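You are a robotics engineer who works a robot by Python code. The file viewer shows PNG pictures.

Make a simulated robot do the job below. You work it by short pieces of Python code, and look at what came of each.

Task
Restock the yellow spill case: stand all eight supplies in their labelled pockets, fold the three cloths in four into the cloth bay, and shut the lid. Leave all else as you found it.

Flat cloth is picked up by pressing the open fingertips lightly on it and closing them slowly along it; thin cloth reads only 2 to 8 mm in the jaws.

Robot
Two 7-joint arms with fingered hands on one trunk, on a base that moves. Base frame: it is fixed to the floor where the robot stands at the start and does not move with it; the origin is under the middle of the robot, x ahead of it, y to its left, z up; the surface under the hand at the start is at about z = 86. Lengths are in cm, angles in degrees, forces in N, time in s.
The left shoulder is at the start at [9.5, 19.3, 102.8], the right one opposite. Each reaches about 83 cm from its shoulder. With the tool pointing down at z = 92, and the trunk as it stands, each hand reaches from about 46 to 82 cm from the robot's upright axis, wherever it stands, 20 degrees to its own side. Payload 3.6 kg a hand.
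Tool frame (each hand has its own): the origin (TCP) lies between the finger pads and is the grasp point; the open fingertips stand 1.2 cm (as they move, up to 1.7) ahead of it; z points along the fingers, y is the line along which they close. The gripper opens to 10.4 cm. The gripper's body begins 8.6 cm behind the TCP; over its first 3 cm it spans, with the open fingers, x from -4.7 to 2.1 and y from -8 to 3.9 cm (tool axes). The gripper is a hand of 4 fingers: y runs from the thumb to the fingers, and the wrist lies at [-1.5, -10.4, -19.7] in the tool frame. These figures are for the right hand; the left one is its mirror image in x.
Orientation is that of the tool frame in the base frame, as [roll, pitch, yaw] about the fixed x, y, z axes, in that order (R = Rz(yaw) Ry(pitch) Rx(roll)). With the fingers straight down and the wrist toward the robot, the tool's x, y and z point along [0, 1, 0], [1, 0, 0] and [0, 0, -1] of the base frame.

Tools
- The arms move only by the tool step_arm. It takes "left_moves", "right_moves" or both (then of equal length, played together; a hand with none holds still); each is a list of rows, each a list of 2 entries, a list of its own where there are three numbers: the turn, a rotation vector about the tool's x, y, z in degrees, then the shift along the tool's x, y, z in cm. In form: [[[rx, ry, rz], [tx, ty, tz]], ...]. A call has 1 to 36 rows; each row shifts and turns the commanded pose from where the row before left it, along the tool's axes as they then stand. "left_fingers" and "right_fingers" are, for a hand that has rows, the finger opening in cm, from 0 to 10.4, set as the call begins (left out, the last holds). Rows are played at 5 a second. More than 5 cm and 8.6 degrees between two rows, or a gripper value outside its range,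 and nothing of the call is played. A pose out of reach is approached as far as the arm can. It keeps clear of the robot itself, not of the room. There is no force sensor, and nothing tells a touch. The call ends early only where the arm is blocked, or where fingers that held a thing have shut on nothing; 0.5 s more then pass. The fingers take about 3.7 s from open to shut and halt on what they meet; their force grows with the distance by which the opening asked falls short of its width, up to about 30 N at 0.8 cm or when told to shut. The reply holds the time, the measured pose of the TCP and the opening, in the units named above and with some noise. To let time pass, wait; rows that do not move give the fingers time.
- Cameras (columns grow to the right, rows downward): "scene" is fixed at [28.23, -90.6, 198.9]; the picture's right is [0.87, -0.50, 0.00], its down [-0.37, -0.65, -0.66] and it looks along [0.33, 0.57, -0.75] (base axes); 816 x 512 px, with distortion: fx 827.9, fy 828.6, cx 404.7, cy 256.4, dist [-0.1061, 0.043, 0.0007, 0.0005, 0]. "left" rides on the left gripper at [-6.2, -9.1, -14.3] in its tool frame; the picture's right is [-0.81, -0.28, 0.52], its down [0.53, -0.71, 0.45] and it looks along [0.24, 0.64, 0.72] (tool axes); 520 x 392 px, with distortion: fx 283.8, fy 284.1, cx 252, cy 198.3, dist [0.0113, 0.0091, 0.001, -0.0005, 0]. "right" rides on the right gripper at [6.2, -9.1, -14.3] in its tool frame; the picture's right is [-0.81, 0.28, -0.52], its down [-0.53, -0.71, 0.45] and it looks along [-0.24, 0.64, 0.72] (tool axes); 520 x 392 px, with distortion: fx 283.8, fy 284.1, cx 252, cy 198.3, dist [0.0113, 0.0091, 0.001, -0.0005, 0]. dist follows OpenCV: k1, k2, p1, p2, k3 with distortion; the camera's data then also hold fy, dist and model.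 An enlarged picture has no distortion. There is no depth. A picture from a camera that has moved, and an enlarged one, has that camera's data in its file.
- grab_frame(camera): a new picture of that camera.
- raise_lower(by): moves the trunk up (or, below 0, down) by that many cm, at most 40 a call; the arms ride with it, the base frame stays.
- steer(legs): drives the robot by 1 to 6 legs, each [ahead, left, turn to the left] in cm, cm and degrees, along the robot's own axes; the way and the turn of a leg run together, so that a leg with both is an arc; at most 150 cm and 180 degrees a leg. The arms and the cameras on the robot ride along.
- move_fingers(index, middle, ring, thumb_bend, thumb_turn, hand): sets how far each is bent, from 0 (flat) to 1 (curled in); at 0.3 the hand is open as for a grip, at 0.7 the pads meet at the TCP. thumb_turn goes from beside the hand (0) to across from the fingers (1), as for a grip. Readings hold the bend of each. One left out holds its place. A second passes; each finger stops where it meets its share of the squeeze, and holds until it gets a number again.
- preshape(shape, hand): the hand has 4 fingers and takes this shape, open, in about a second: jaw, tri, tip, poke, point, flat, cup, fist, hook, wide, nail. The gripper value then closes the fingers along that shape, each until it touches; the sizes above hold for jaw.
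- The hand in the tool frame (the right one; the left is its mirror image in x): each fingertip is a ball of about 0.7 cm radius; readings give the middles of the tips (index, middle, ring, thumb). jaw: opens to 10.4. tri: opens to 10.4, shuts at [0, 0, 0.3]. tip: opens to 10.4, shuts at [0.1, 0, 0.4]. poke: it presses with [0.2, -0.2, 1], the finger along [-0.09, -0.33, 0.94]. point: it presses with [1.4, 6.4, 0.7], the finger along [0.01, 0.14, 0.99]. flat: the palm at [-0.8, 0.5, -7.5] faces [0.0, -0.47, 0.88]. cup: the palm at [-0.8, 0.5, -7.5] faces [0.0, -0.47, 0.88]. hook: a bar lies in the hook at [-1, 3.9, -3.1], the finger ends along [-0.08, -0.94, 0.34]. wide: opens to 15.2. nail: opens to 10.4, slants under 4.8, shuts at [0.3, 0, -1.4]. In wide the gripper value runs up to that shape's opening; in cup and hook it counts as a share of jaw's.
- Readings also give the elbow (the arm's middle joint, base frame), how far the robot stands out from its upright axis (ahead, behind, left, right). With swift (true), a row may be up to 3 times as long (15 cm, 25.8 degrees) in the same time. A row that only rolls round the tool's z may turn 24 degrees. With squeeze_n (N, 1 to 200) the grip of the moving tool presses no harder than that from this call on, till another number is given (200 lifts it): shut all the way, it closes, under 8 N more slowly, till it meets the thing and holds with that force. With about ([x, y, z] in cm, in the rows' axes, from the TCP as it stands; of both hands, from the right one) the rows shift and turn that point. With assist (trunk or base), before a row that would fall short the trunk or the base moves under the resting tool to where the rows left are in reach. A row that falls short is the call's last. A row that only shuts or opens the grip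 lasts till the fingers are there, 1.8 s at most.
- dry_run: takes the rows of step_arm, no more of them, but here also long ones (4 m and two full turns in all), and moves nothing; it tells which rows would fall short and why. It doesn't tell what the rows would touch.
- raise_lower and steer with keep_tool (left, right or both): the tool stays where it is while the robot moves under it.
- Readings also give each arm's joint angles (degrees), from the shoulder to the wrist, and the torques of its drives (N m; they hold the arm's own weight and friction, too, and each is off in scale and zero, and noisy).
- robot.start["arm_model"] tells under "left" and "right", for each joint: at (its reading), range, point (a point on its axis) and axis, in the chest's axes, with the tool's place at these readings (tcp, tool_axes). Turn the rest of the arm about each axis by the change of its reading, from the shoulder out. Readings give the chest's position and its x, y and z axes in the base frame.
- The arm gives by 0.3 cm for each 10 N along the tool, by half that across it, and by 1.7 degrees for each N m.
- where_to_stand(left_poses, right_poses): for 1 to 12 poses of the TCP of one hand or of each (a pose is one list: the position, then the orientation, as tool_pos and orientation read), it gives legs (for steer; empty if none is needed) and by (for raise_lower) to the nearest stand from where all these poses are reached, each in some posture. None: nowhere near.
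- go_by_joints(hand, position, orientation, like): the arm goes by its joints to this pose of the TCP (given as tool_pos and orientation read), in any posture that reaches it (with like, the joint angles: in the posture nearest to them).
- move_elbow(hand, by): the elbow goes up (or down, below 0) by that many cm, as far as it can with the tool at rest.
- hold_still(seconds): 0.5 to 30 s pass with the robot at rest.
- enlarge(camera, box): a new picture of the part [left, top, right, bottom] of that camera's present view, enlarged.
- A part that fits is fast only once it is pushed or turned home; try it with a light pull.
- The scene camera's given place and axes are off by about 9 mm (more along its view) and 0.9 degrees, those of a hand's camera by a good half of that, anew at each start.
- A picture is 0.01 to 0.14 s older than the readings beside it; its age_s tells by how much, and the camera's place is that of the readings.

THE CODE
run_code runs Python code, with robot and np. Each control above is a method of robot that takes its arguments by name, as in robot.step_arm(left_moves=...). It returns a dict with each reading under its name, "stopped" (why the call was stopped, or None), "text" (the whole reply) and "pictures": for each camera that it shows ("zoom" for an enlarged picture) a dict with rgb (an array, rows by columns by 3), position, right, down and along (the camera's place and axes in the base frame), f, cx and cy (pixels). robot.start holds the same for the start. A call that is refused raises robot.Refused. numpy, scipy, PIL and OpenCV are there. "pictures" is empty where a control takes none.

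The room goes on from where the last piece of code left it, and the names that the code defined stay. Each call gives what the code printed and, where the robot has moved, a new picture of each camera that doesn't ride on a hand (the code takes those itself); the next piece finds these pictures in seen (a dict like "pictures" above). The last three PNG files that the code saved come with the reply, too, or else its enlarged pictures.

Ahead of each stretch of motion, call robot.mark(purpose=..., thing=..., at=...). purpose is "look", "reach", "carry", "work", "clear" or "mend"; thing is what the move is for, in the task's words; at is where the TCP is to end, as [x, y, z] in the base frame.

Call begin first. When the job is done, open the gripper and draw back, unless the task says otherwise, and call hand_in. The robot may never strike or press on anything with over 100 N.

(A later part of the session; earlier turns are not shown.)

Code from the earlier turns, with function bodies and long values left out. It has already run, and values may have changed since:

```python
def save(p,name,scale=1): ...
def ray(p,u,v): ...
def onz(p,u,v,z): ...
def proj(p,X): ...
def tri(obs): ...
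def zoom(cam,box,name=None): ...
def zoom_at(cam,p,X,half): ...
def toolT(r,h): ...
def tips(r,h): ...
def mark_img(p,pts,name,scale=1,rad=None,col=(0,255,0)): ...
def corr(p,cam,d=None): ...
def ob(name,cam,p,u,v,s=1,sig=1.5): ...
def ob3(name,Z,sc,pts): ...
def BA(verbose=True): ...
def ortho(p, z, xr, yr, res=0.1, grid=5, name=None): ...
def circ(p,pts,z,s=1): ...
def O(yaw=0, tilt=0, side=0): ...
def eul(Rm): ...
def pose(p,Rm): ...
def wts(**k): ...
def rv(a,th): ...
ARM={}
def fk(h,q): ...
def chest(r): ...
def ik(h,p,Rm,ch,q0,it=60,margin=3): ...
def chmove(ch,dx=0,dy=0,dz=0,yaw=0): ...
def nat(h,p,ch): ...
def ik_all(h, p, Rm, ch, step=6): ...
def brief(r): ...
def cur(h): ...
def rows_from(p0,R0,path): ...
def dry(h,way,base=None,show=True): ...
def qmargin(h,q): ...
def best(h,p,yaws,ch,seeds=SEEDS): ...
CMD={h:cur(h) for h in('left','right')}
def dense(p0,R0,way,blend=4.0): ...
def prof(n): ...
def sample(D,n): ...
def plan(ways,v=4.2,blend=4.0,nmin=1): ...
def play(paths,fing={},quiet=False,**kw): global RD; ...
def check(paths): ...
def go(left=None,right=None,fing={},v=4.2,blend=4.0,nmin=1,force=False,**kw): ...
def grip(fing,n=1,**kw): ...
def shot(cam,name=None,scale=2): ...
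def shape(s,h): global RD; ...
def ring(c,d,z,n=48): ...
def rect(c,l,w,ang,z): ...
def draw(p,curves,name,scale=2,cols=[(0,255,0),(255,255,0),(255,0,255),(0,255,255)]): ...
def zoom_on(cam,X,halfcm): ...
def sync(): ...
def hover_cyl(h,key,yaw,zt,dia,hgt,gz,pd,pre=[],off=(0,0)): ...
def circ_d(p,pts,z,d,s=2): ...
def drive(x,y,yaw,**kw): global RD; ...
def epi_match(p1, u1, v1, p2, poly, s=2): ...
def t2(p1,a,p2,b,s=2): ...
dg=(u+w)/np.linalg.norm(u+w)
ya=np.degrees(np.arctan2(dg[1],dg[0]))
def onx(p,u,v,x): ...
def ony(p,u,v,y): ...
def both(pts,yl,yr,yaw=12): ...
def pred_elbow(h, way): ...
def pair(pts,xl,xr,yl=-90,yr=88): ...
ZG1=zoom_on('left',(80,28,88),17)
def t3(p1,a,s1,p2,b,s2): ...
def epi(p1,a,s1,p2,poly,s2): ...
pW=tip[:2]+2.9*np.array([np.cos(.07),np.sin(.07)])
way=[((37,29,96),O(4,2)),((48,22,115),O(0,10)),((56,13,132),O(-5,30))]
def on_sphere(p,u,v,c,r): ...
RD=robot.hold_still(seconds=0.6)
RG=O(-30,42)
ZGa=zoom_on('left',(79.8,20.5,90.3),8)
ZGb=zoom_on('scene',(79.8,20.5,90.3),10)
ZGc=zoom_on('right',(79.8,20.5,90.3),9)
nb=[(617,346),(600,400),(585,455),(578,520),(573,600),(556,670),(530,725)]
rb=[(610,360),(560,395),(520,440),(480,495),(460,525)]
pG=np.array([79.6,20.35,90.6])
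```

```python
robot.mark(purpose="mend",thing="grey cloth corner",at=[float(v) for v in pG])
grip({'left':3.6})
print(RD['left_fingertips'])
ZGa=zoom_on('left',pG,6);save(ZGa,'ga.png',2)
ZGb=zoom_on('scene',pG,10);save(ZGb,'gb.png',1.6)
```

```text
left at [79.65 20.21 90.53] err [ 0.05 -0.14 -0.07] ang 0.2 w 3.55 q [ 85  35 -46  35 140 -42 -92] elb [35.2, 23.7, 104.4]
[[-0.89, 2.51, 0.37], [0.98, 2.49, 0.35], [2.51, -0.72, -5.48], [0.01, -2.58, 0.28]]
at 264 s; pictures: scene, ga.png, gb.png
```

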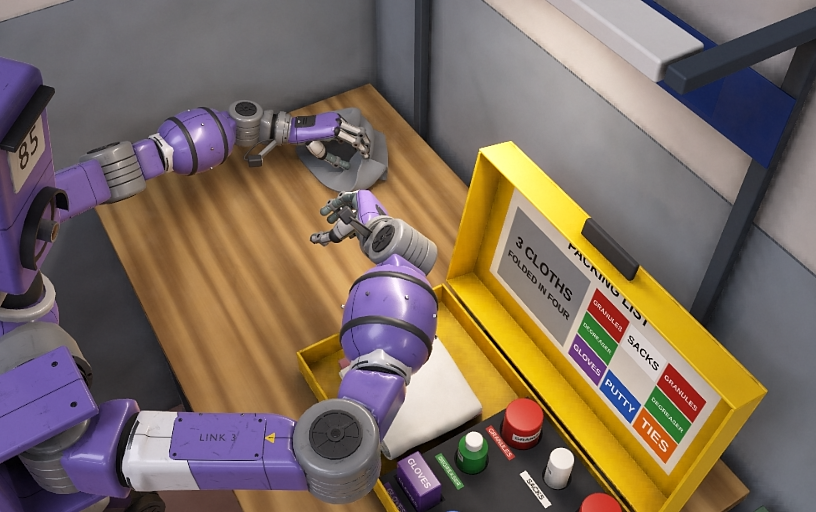

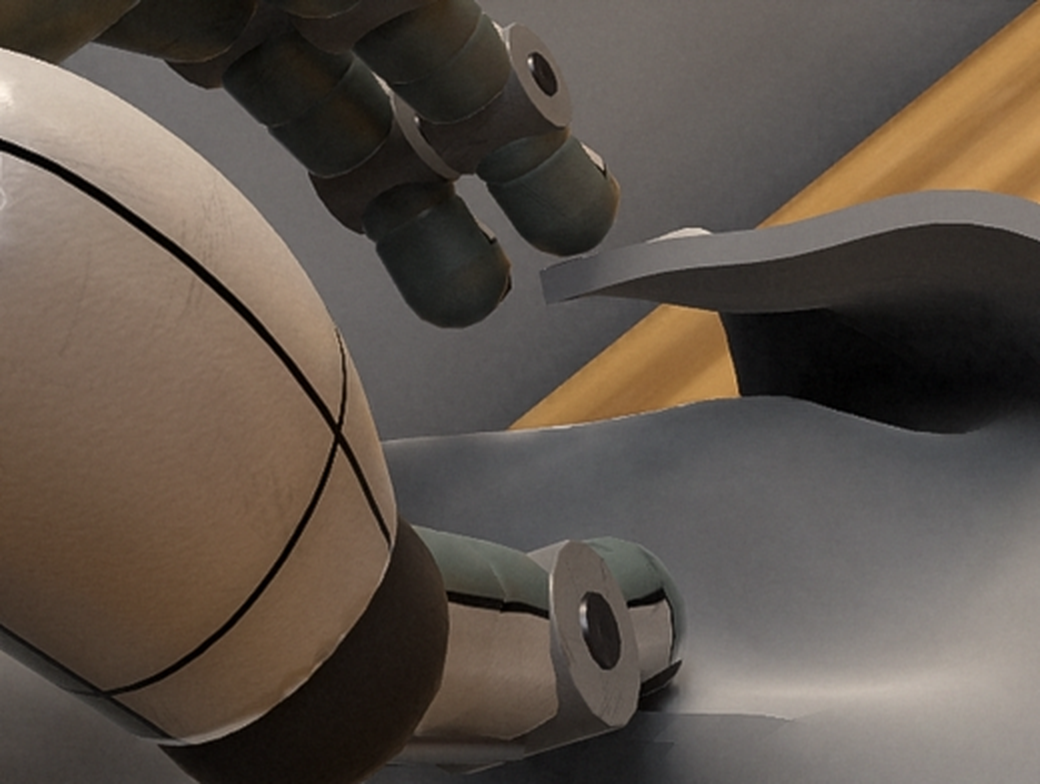

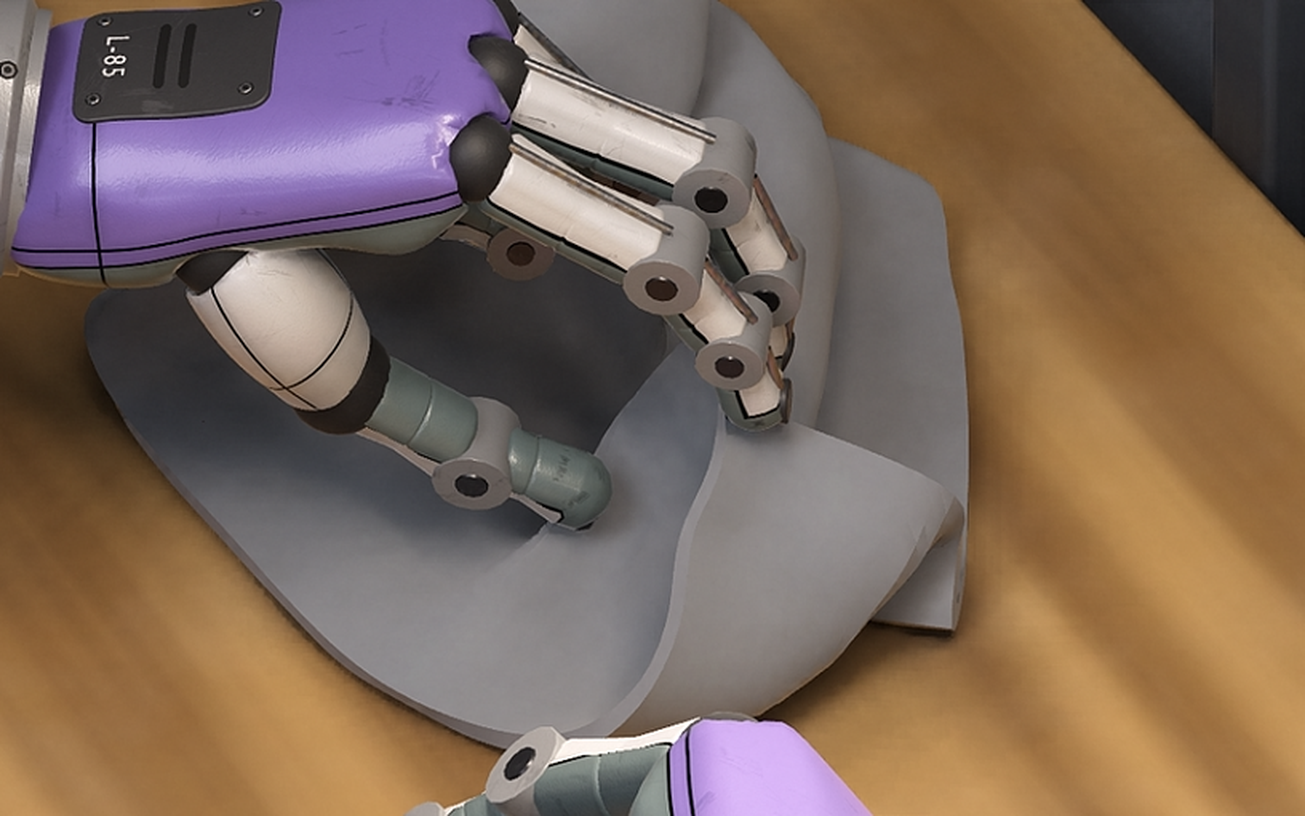

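```python
nb=[(722,370),(724,420),(718,465),(695,515),(685,560),(680,610),(660,675),(615,720)]
for a in [(545,270),(600,252),(700,240),(800,215),(900,193),(1000,195)]:
    print('near',a,epi(ZGa,a,2,ZGb,nb,1.6)[:2])
print(tips(RD,'left'))
for z in (90.5,91,91.5):
    print(z,[onz(ZGb,a[0]/1.6,a[1]/1.6,z) for a in [(790,420),(870,452),(950,493),(880,600)]])
print('far',[epi(ZGb,a,1.6,ZGa,[(545,290),(620,298),(720,310),(830,308)],2)[:2] for a in [(790,420),(870,452),(950,493)]])
print([ (k,np.round(a['rg'],0).tolist()) for k,a in ARM.items()])
```

```text
near (545, 270) (0.01, array([80.59, 19.13, 91.37]))
near (600, 252) (0.01, array([80.24, 18.5 , 91.19]))
near (700, 240) (0.0, array([79.42, 17.59, 90.73]))
near (800, 215) (0.0, array([78.51, 16.68, 90.44]))
near (900, 193) (0.01, array([77.85, 15.78, 90.1 ]))
near (1000, 195) (0.0, array([77.19, 15.06, 89.54]))
[[81.03 18.38 91.94]
 [81.94 20.02 91.94]
 [77.27 24.5  94.1 ]
 [78.16 21.08 88.59]]
90.5 [array([81.92, 18.77, 90.5 ]), array([82.89, 17.09, 90.5 ]), array([83.73, 15.18, 90.5 ]), array([80.97, 13.08, 90.5 ])]
91 [array([81.67, 18.26, 91.  ]), array([82.64, 16.59, 91.  ]), array([83.47, 14.7 , 91.  ]), array([80.73, 12.6 , 91.  ])]
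91.5 [array([81.43, 17.76, 91.5 ]), array([82.39, 16.1 , 91.5 ]), array([83.22, 14.21, 91.5 ]), array([80.48, 12.12, 91.5 ])]
far [(0.01, array([81.89, 18.71, 90.58])), (0.01, array([83.29, 17.88, 89.73])), (0.01, array([84.62, 16.89, 88.74]))]
[('left', [[-66.0, 170.0], [-23.0, 147.0], [-147.0, 147.0], [2.0, 144.0], [-164.0, 164.0], [-115.0, 115.0], [-172.0, 172.0]]), ('right', [[-66.0, 170.0], [-23.0, 147.0], [-147.0, 147.0], [2.0, 144.0], [-164.0, 164.0], [-115.0, 115.0], [-172.0, 172.0]])]
at 264 s; pictures: none, as the robot has not moved
```

```python
pG=np.array([80.9,17.1,90.5])
robot.mark(purpose="mend",thing="grey cloth corner",at=[float(v) for v in pG])
go(left=[((79.8,20.0,91.3),RG),((80.6,17.9,91.0),RG),(pG,RG)],v=1.3,blend=0.8)
ZGa=zoom_on('left',pG,6);save(ZGa,'ga.png',2)
ZGb=zoom_on('scene',pG,10);save(ZGb,'gb.png',1.6)
```

```text
left at [80.98 17.03 90.45] err [ 0.08 -0.07 -0.05] ang 0.2 w 3.55 q [ 85  32 -47  37 138 -38 -90] elb [36.0, 22.5, 104.0]
at 265 s; pictures: scene, ga.png, gb.png
```

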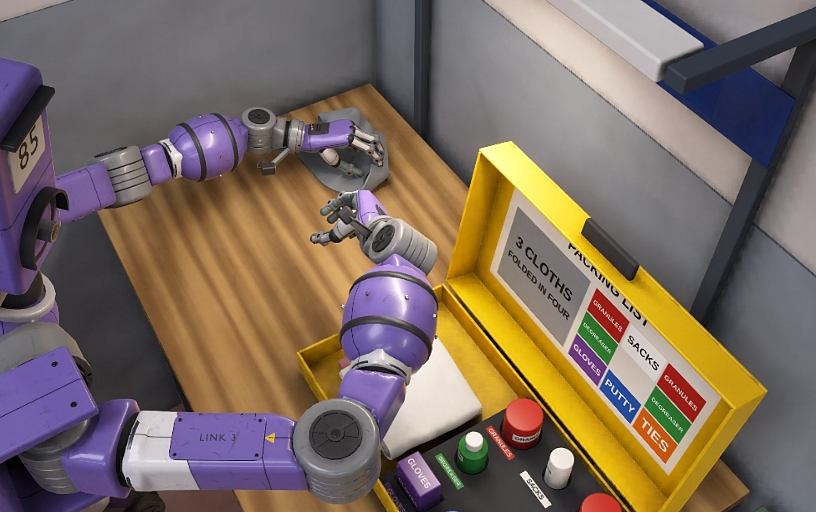

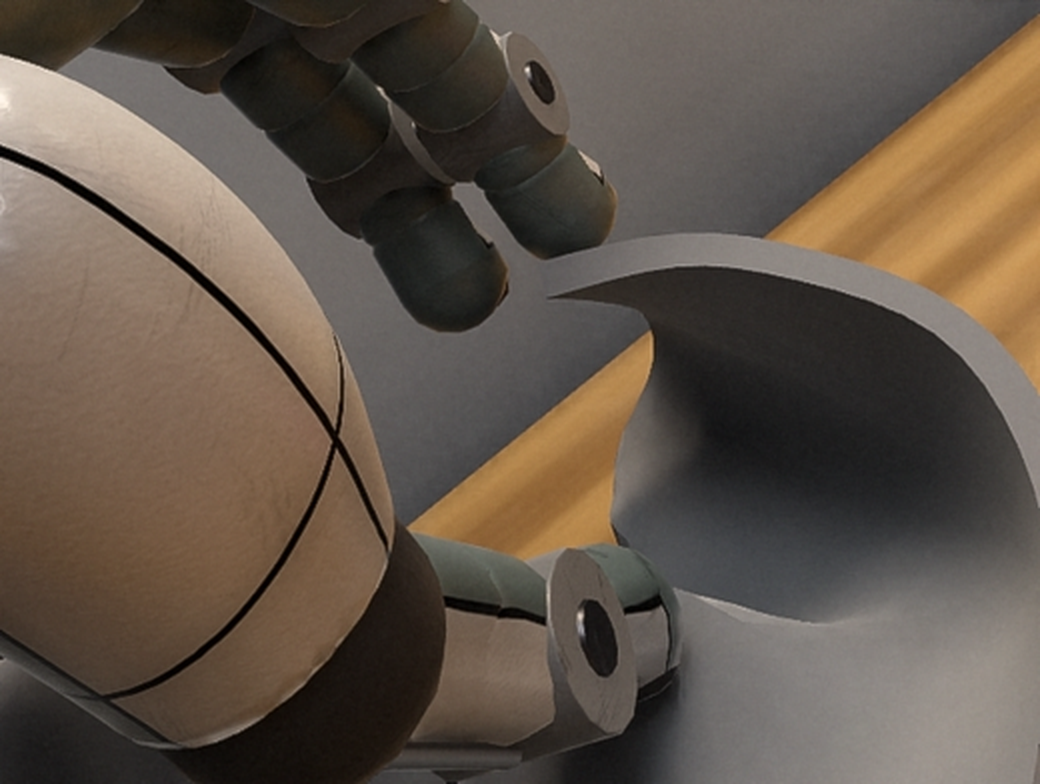

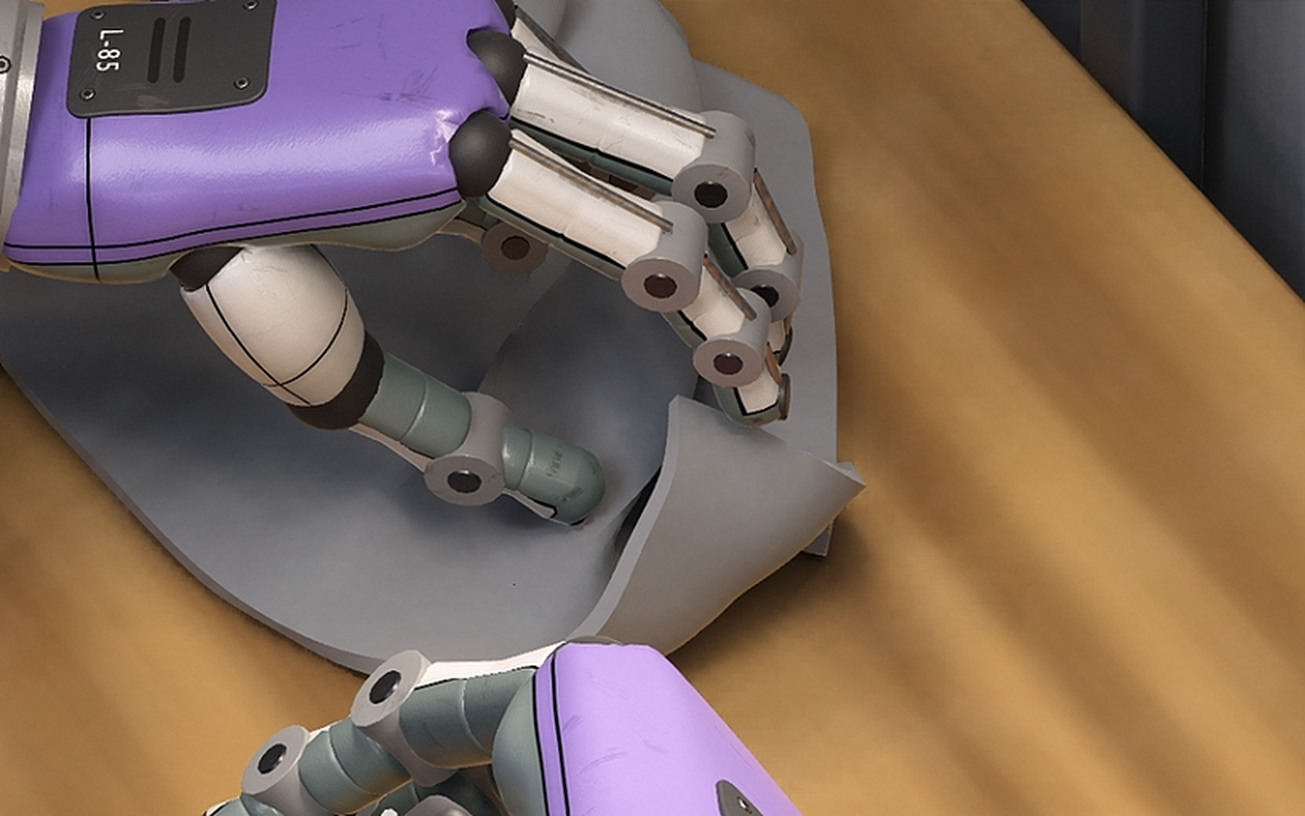

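```python
nb=[(680,398),(677,450),(660,505),(628,570),(595,630)]
p0,R0=cur('left')
for a in [(540,262),(600,243),(700,232),(800,240),(900,275),(980,330)]:
    X=epi(ZGa,a,2,ZGb,nb,1.6);print('near',a,X[:2],(X[1]-p0)@R0)
for a in [(680,398),(725,415),(770,435),(820,462),(865,485)]:
    X=epi(ZGb,a,1.6,ZGa,[(540,262),(600,275),(645,290),(665,330),(655,370),(630,430)],2);print('far',a,X[:2],(X[1]-p0)@R0)
print(RD['left_fingertips'])
ZGc=zoom_on('right',pG,9);save(ZGc,'gc.png',2)
```

```text
near (540, 262) (0.0, array([81.05, 16.  , 91.57])) [-0.86  1.17 -0.44]
near (600, 243) (0.01, array([80.67, 15.37, 91.39])) [-1.59  1.05 -0.32]
near (700, 232) (0.0, array([79.91, 14.5 , 90.92])) [-2.73  0.57 -0.11]
near (800, 240) (0.01, array([79.04, 13.86, 90.37])) [-3.72 -0.12  0.01]
near (900, 275) (0.0, array([78.15, 13.44, 89.63])) [-4.52 -1.04  0.18]
near (980, 330) (0.05, array([77.57, 13.31, 88.88])) [-4.92 -1.86  0.44]
far (680, 398) (0.0, array([81.05, 16.  , 91.57])) [-0.86  1.17 -0.44]
far (725, 415) (0.0, array([81.83, 15.57, 91.09])) [-0.84  1.52  0.51]
far (770, 435) (0.0, array([82.61, 15.11, 90.56])) [-0.85  1.83  1.52]
far (820, 462) (0.0, array([83.51, 14.66, 89.77])) [-0.79  2.04  2.77]
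far (865, 485) (0.1, array([84.43, 14.46, 89.01])) [-0.49  2.2   3.94]
[[-0.89, 2.51, 0.37], [0.98, 2.49, 0.35], [2.51, -0.72, -5.48], [0.01, -2.58, 0.28]]
at 265 s; pictures: gc.png
```

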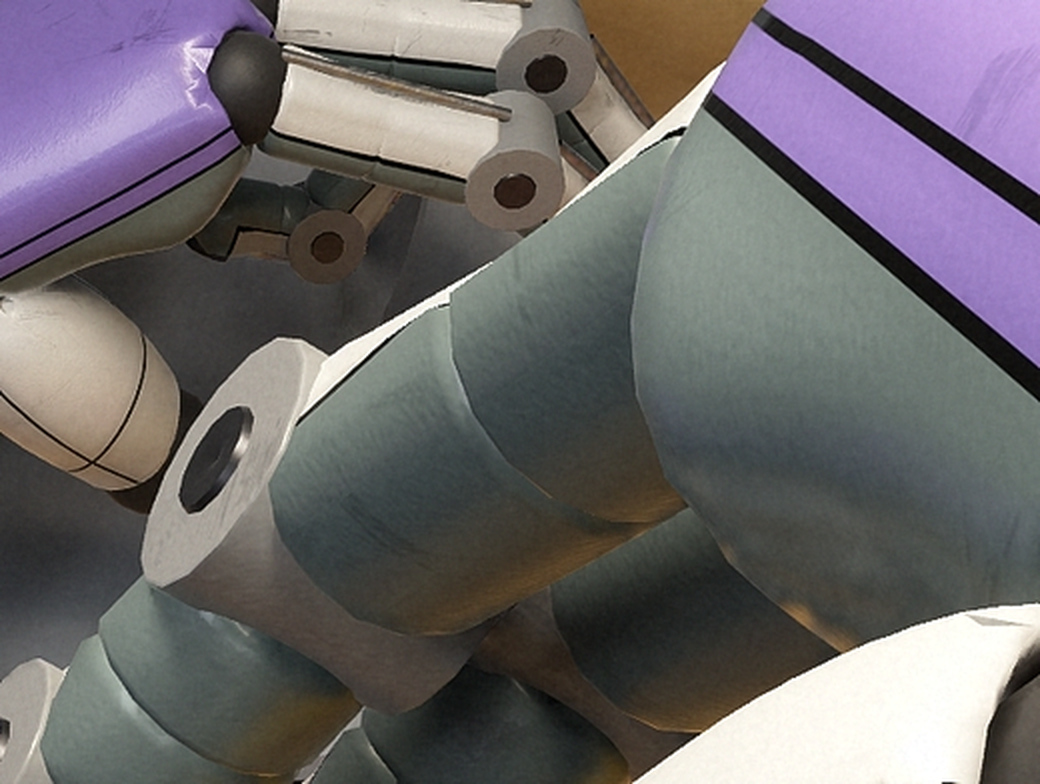

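```python
p1=CMD['left'][0]+RG@np.array([0,1.4,0.2])
go(left=[(p1,RG)],fing={'left':5.0},v=0.8,nmin=3)
ZGa=zoom_on('left',pG+[0,-1.5,0],7);save(ZGa,'ga.png',2)
ZGb=zoom_on('scene',pG,10);save(ZGb,'gb.png',1.6)
```

```text
left at [82.04 16.39 91.21] err [ 0.12 -0.12 -0.08] ang 0.3 w 4.92 q [ 87  30 -47  33 137 -39 -90] elb [37.1, 21.4, 104.8]
at 266 s; pictures: scene, ga.png, gb.png
```

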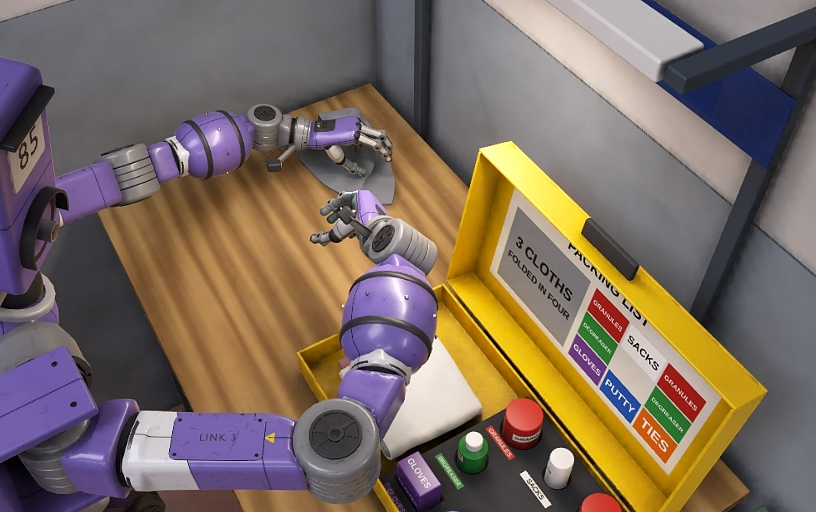

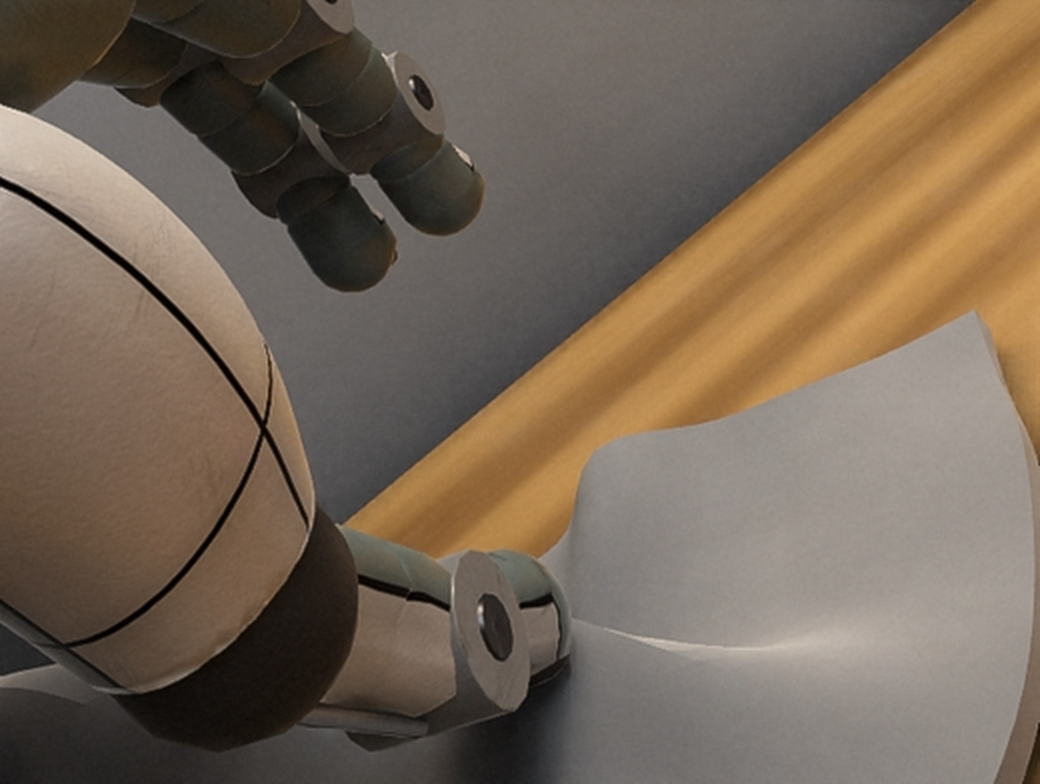

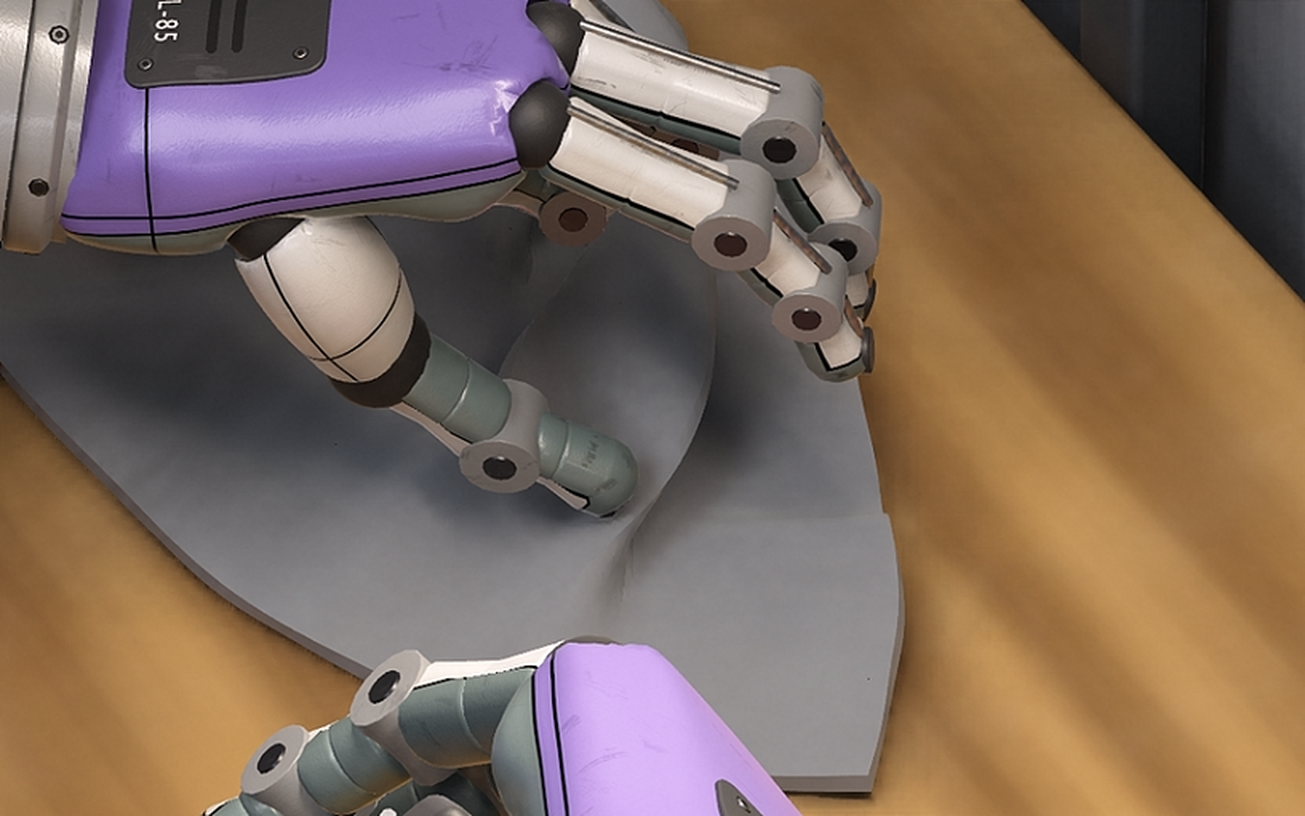

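```python
print(t3(ZGa,(975,312),2,ZGb,(872,777),1.6))
for a in [(872,777),(775,776),(893,660),(900,600),(885,515),(370,672),(230,592)]: print(a,onz(ZGb,a[0]/1.6,a[1]/1.6,86.45))
for a in [(975,312),(870,360),(720,418),(620,437),(1000,385),(1030,450),(1035,600)]: print(a,onz(ZGa,a[0]/2,a[1]/2,86.45))
PL=corr(shot('left'),'left');PR=corr(shot('right'),'right')
save(PL,'ga.png',2)
ortho(PL,86.45,(68,95),(0,27),res=0.035,grid=2,name='gb.png')
ortho(PR,86.45,(68,95),(0,27),res=0.035,grid=2,name='gc.png');
```

```text
(array([81.48,  8.88, 86.68]), 0.02)
(872, 777) [81.61  9.09 86.45]
(775, 776) [79.91 10.09 86.45]
(893, 660) [83.63 11.86 86.45]
(900, 600) [84.62 13.35 86.45]
(885, 515) [85.59 15.75 86.45]
(370, 672) [74.12 16.84 86.45]
(230, 592) [72.66 20.4  86.45]
(975, 312) [81.87  8.64 86.45]
(870, 360) [83.08 10.09 86.45]
(720, 418) [85.31 12.15 86.45]
(620, 437) [87.75 13.31 86.45]
(1000, 385) [79.82 10.09 86.45]
(1030, 450) [78.25 11.09 86.45]
(1035, 600) [76.28 13.08 86.45]
at 266 s; pictures: ga.png, gb.png, gc.png
```

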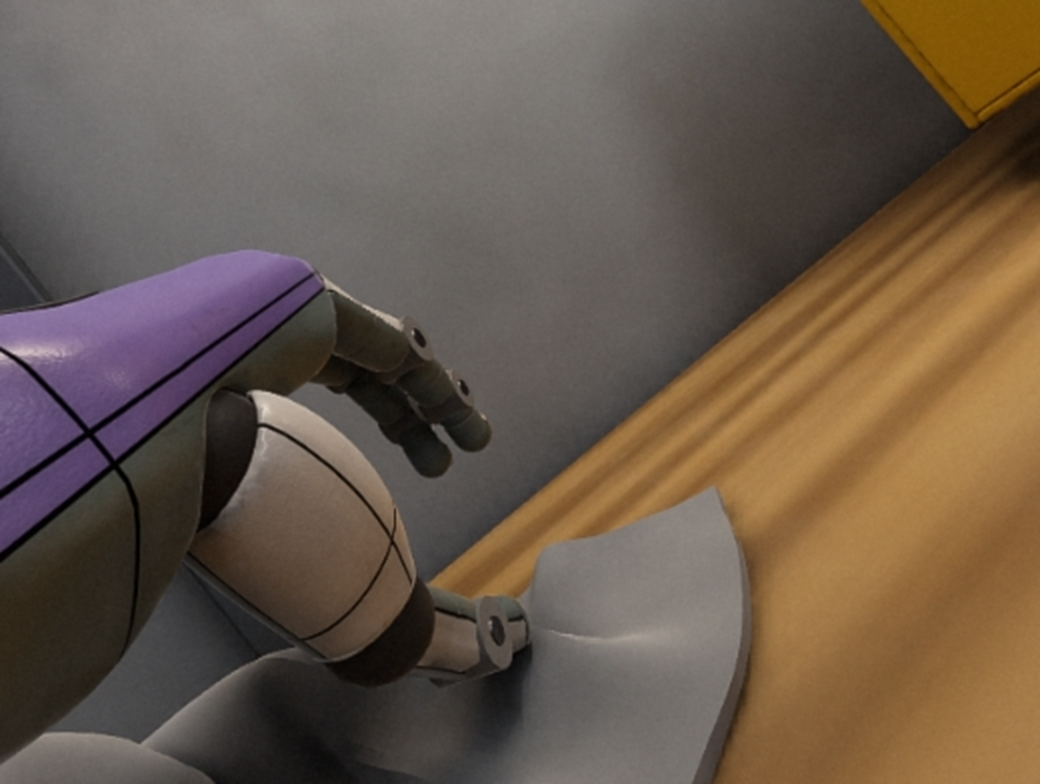

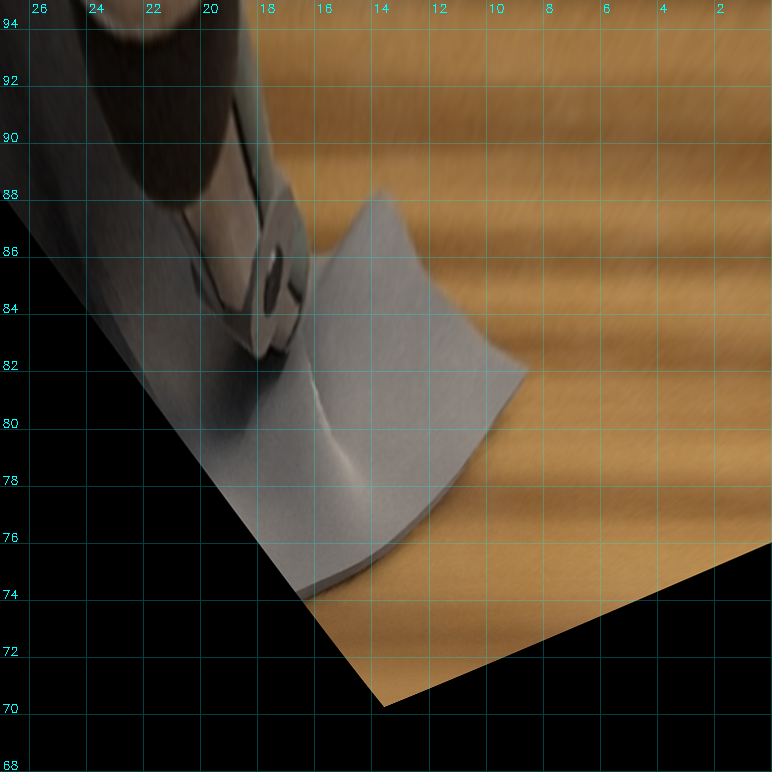

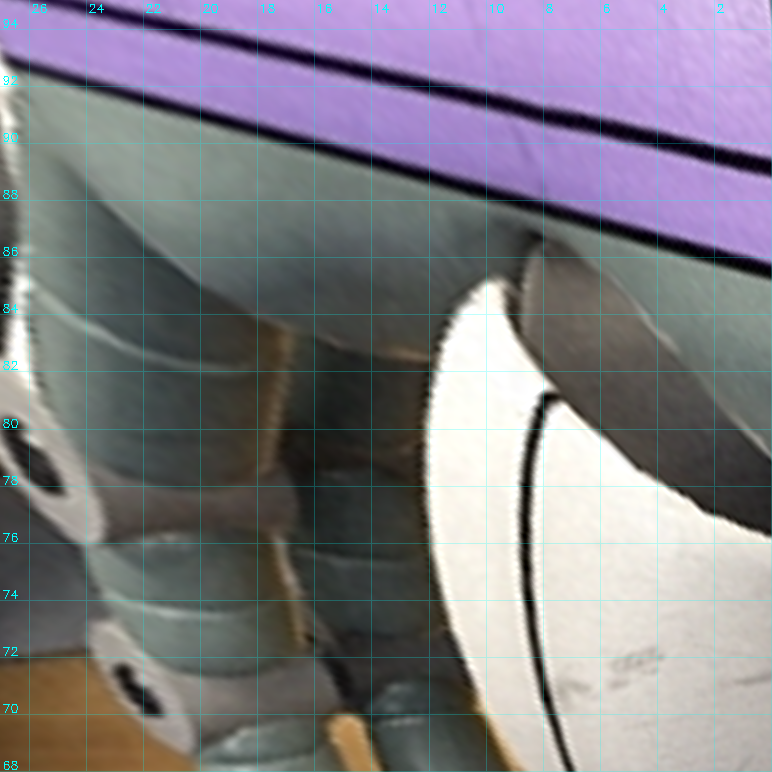

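```python
print(pW,dg,ya);print([(np.round(p,1),np.round(eul(R),0)) for p,R in way])
tipG=np.array([81.5,8.9]);dG=np.array([-.155,.988])
for psi in (9,25,40,54):
    for tl,sd in ((2.5,0),(6,0)):
        pp=np.r_[tipG+3.0*dG,87.1]
        w=[((81,15,95),O(-15,30)),((80.5,13,93),O(psi/2,12)),(pp+[0,0,3],O(psi,tl,sd)),(pp,O(psi,tl,sd))]
        print(psi,tl,end=' ');dry('left',w)
        q,err,P=ik('left',pp,O(psi,tl,sd),chest(RD),RD['left_joint angles']);print(np.round(q),round(err,2))
```

```text
[34.55 30.05] [ 0.85 -0.52] -31.39801071225601
[(array([37, 29, 96]), array([178.,   0.,  94.])), (array([ 48,  22, 115]), array([170.,   0.,  90.])), (array([ 56,  13, 132]), array([150.,   0.,  85.]))]
9 2.5 left every row is in reach
[107.  22. -90.  44.  63. -46.  37.] 0.0
9 6 left every row is in reach
[106.  25. -91.  50.  57. -44.  44.] 0.0
25 2.5 left every row is in reach
[108.  18. -92.  42.  54. -54.  58.] 0.0
25 6 left every row is in reach
[107.  20. -92.  48.  48. -54.  65.] 0.0
40 2.5 left every row is in reach
[108.  10. -93.  32.  51. -61.  70.] 0.0
40 6 left every row is in reach
[108.  13. -94.  38.  46. -62.  76.] 0.0
54 2.5 left left hand would fall short: row 4 (row 4: the arm is stretched; short by 2.8 cm and 1.0 degrees; the last pose is in reach with the trunk moved by -5.0 cm; with assist the robot looks for a place from which the rows are in reach)
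[108.  -2. -94.  10.  53. -62.  74.] 0.58
54 6 left left hand would fall short: row 4 (row 4: the arm is stretched; short by 1.0 cm and 0.0 degrees; the last pose is in reach with the trunk moved by -5.0 cm; with assist the robot looks for a place from which the rows are in reach)
[107.  -2. -94.  11.  49. -63.  78.] 0.23
at 266 s; pictures: scene
```

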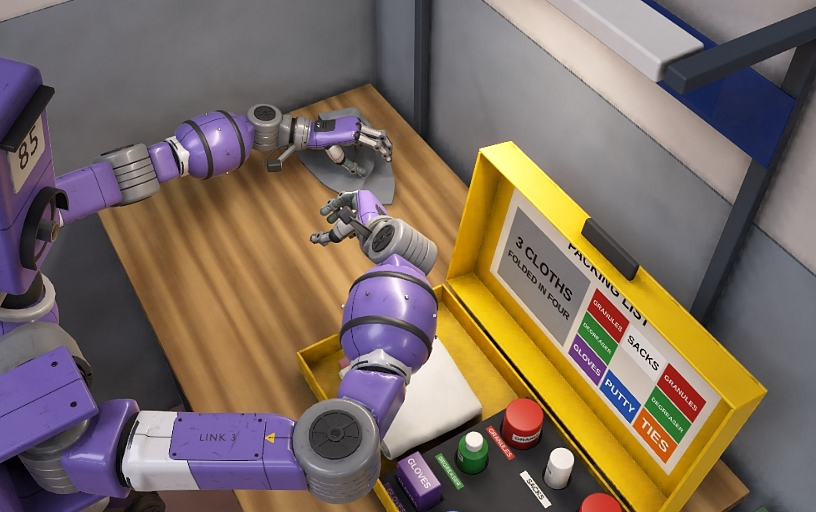

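```python
for a in [(920,338),(870,360),(790,388),(720,418),(620,437)]:
    print('far',epi(ZGa,a,2,ZGb,[(872,777),(888,700),(898,620),(893,560),(885,515)],1.6)[:2])
RG=O(40,2.5);pG=np.array([81.45,12.4,87.1])
robot.mark(purpose="mend",thing="grey cloth corner",at=[float(v) for v in pG])
go(left=[((81.3,15.8,94.5),O(-18,32)),((81,13.5,94),O(15,13)),(pG+[0,0,3],RG)],fing={'left':3.0},blend=2.5)
PL=corr(shot('left'),'left')
ZGa=zoom_on('left',(81.5,11.5,86.5),8);ZGb=zoom_on('scene',pG,10)
tp=np.array(RD['left_fingertips'])[[0,1,3]]@RG.T+pG
draw(ZGa,[ring((t[0],t[1],86.45),.7) if False else np.array([[t[0]+.7*np.cos(a),t[1]+.7*np.sin(a),86.5] for a in np.linspace(0,6.29,20)]) for t in tp],'ga.png',2)
draw(ZGb,[np.array([[t[0]+.7*np.cos(a),t[1]+.7*np.sin(a),86.5] for a in np.linspace(0,6.29,20)]) for t in tp],'gb.png',1.6)
print(tp)
```

```text
far (0.01, array([82.05,  9.63, 86.68]))
far (0.01, array([82.57, 10.31, 86.7 ]))
far (0.02, array([83.38, 11.42, 86.87]))
far (0.01, array([84.1 , 12.51, 86.98]))
far (0.01, array([84.72, 13.97, 87.63]))
left at [81.59 12.3  90.05] err [ 0.14 -0.1  -0.05] ang 0.1 w 3.15 q [102   8 -59  31  25 -68  59] elb [43.3, 10.4, 110.5]
[[83.72 13.18 86.84]
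 [82.59 14.46 86.79]
 [79.71 10.88 86.65]]
at 270 s; pictures: scene, ga.png, gb.png
```

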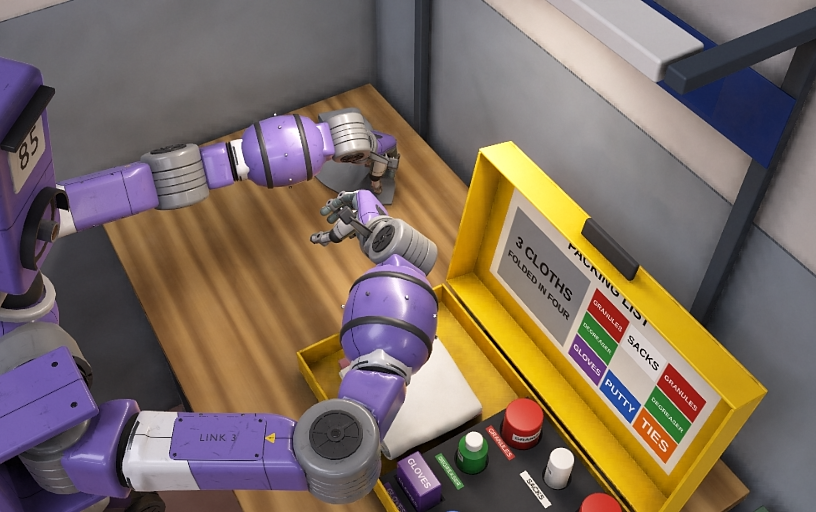

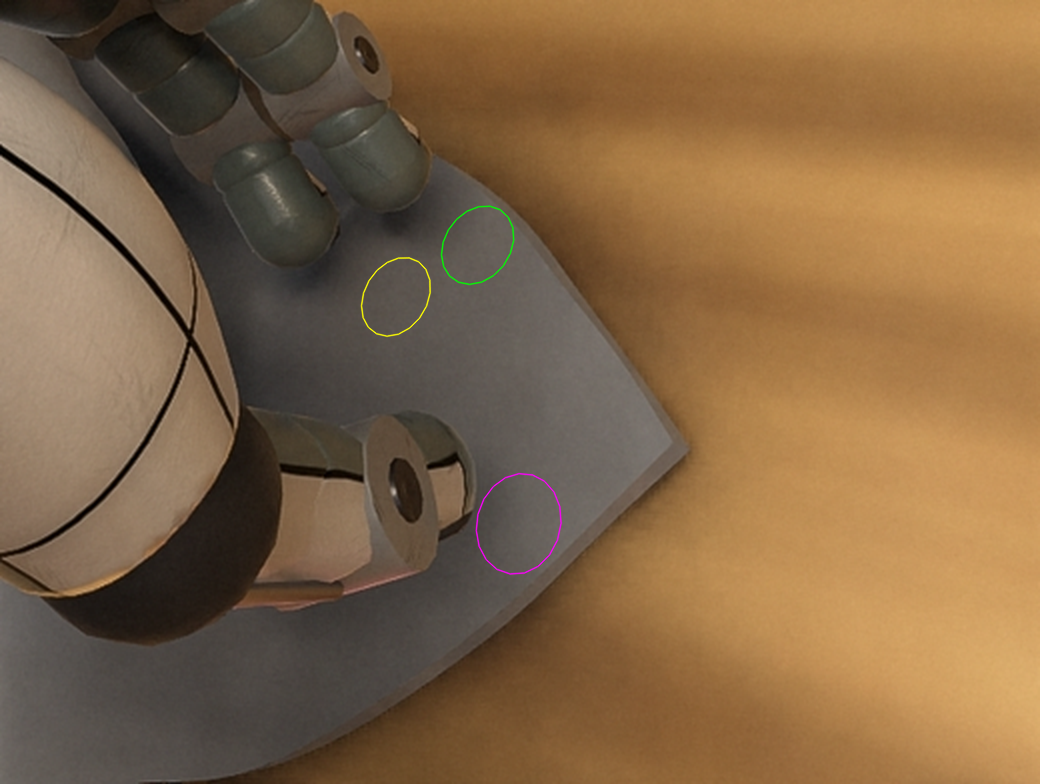

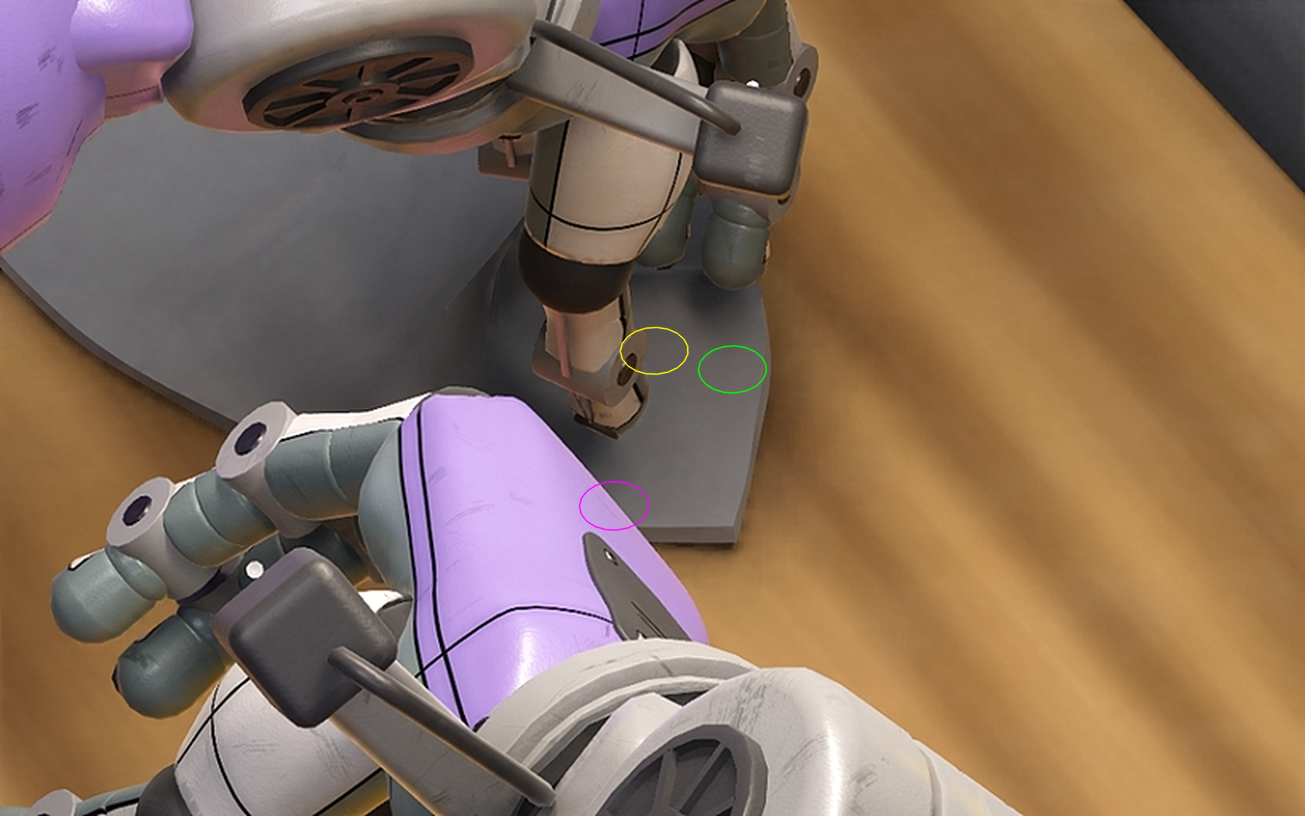

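```python
pG=np.array([81.3,12.7,87.13])
go(left=[(pG,RG)],v=1.2)
grip({'left':0},squeeze_n=25)
print(RD['left_fingertips'])
save(zoom_on('left',pG,7),'ga.png',2)
save(zoom_on('scene',pG,10),'gb.png',1.6)
```

```text
left at [81.45 12.57 87.45] err [ 0.15 -0.13  0.32] ang 0.3 w 3.18 q [101   7 -59  28  24 -64  60] elb [43.2, 9.8, 109.5]
left at [81.47 12.51 87.54] err [ 0.17 -0.19  0.41] ang 0.4 w 0.0 q [101   7 -59  27  24 -64  60] elb [43.2, 9.7, 109.6]
[[-0.89, 0.48, 0.56], [0.83, 0.44, 0.35], [2.49, -0.66, -5.98], [0.14, -1.12, 0.38]]
at 273 s; pictures: scene, ga.png, gb.png
```

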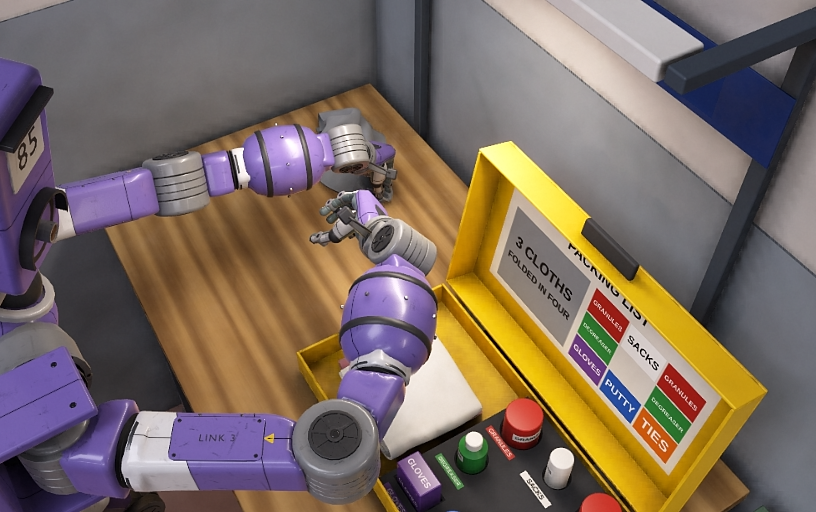

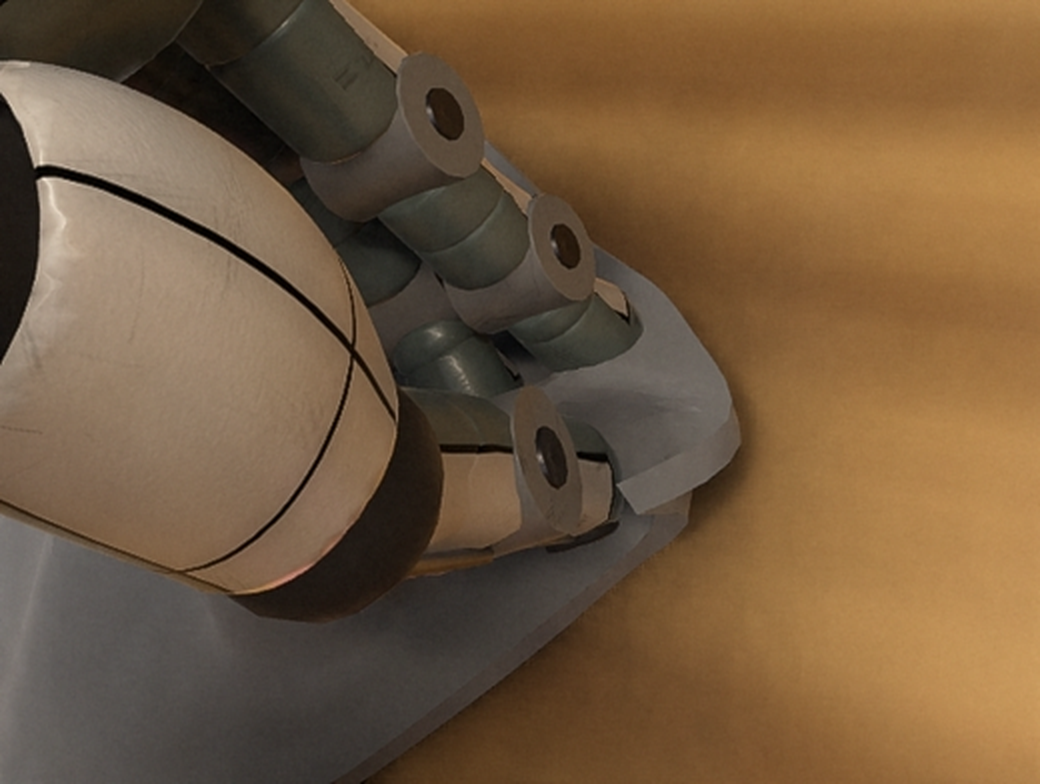

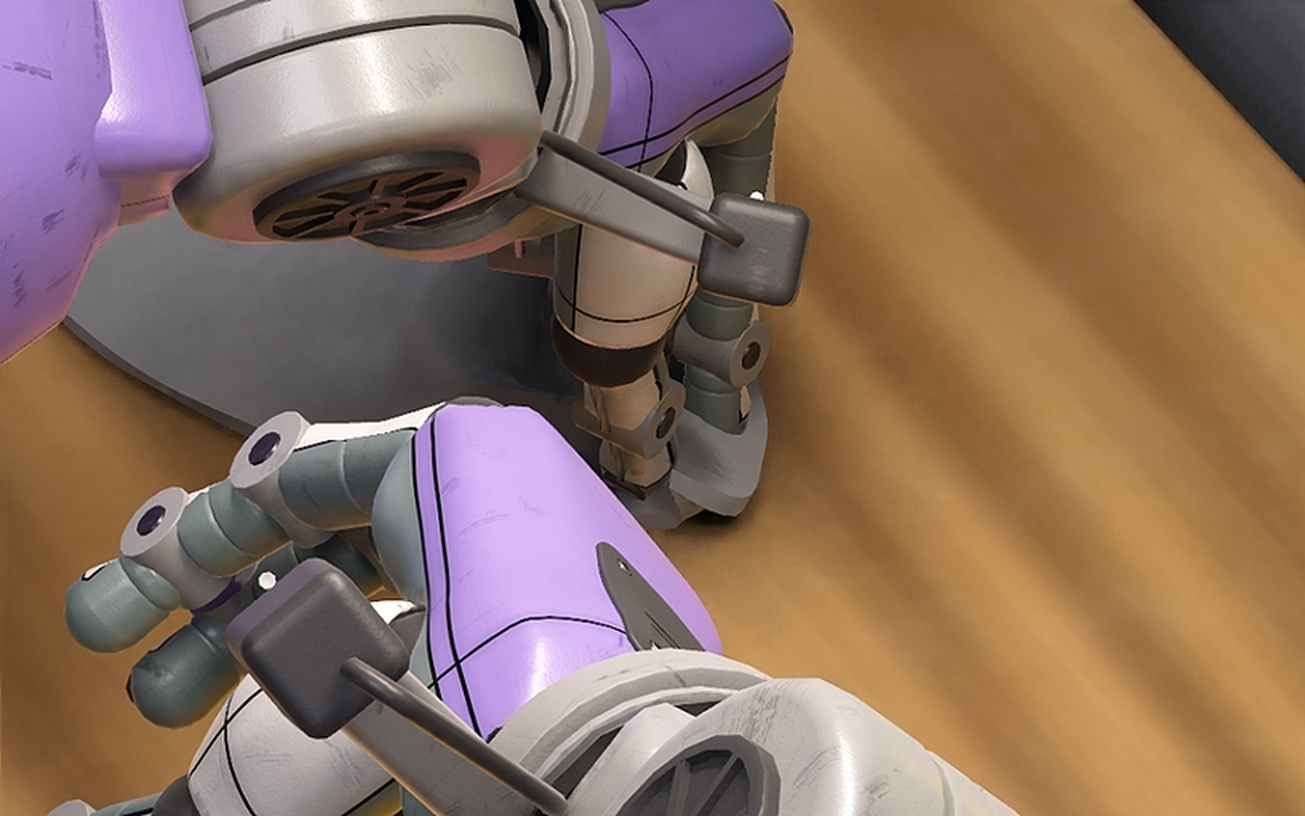

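```python
way=[((79.5,14,97),O(30,6)),((71,16,114),O(-22,12)),((61,13,130.5),O(-78,12))]
print(pred_elbow('left',way))
robot.mark(purpose="work",thing="grey cloth: lift by its corner",at=[61,13,130.5])
go(left=way,v=3.6)
RD=robot.hold_still(seconds=1.5)
print(RD['left_fingertips'])
ZHs=zoom_on('scene',(61,13,108),26);save(ZHs,'gb.png',1.6)
PR=corr(shot('right'),'right');save(PR,'gc.png',2)
PL=corr(shot('left'),'left');save(PL,'ga.png',2)
```

```text
[19.6 30.2 21.2]
left at [ 61.14  13.14 130.46] err [ 0.14  0.14 -0.04] ang 0.0 w 0.0 q [ 141   28  -52   28  109 -115  -57] elb [37.4, 20.5, 130.4]
[[-0.9, 0.62, 0.55], [0.9, 0.31, 0.41], [2.53, -0.42, -6.58], [-0.19, -1.07, 0.54]]
at 281 s; pictures: scene, gb.png, gc.png, ga.png
```

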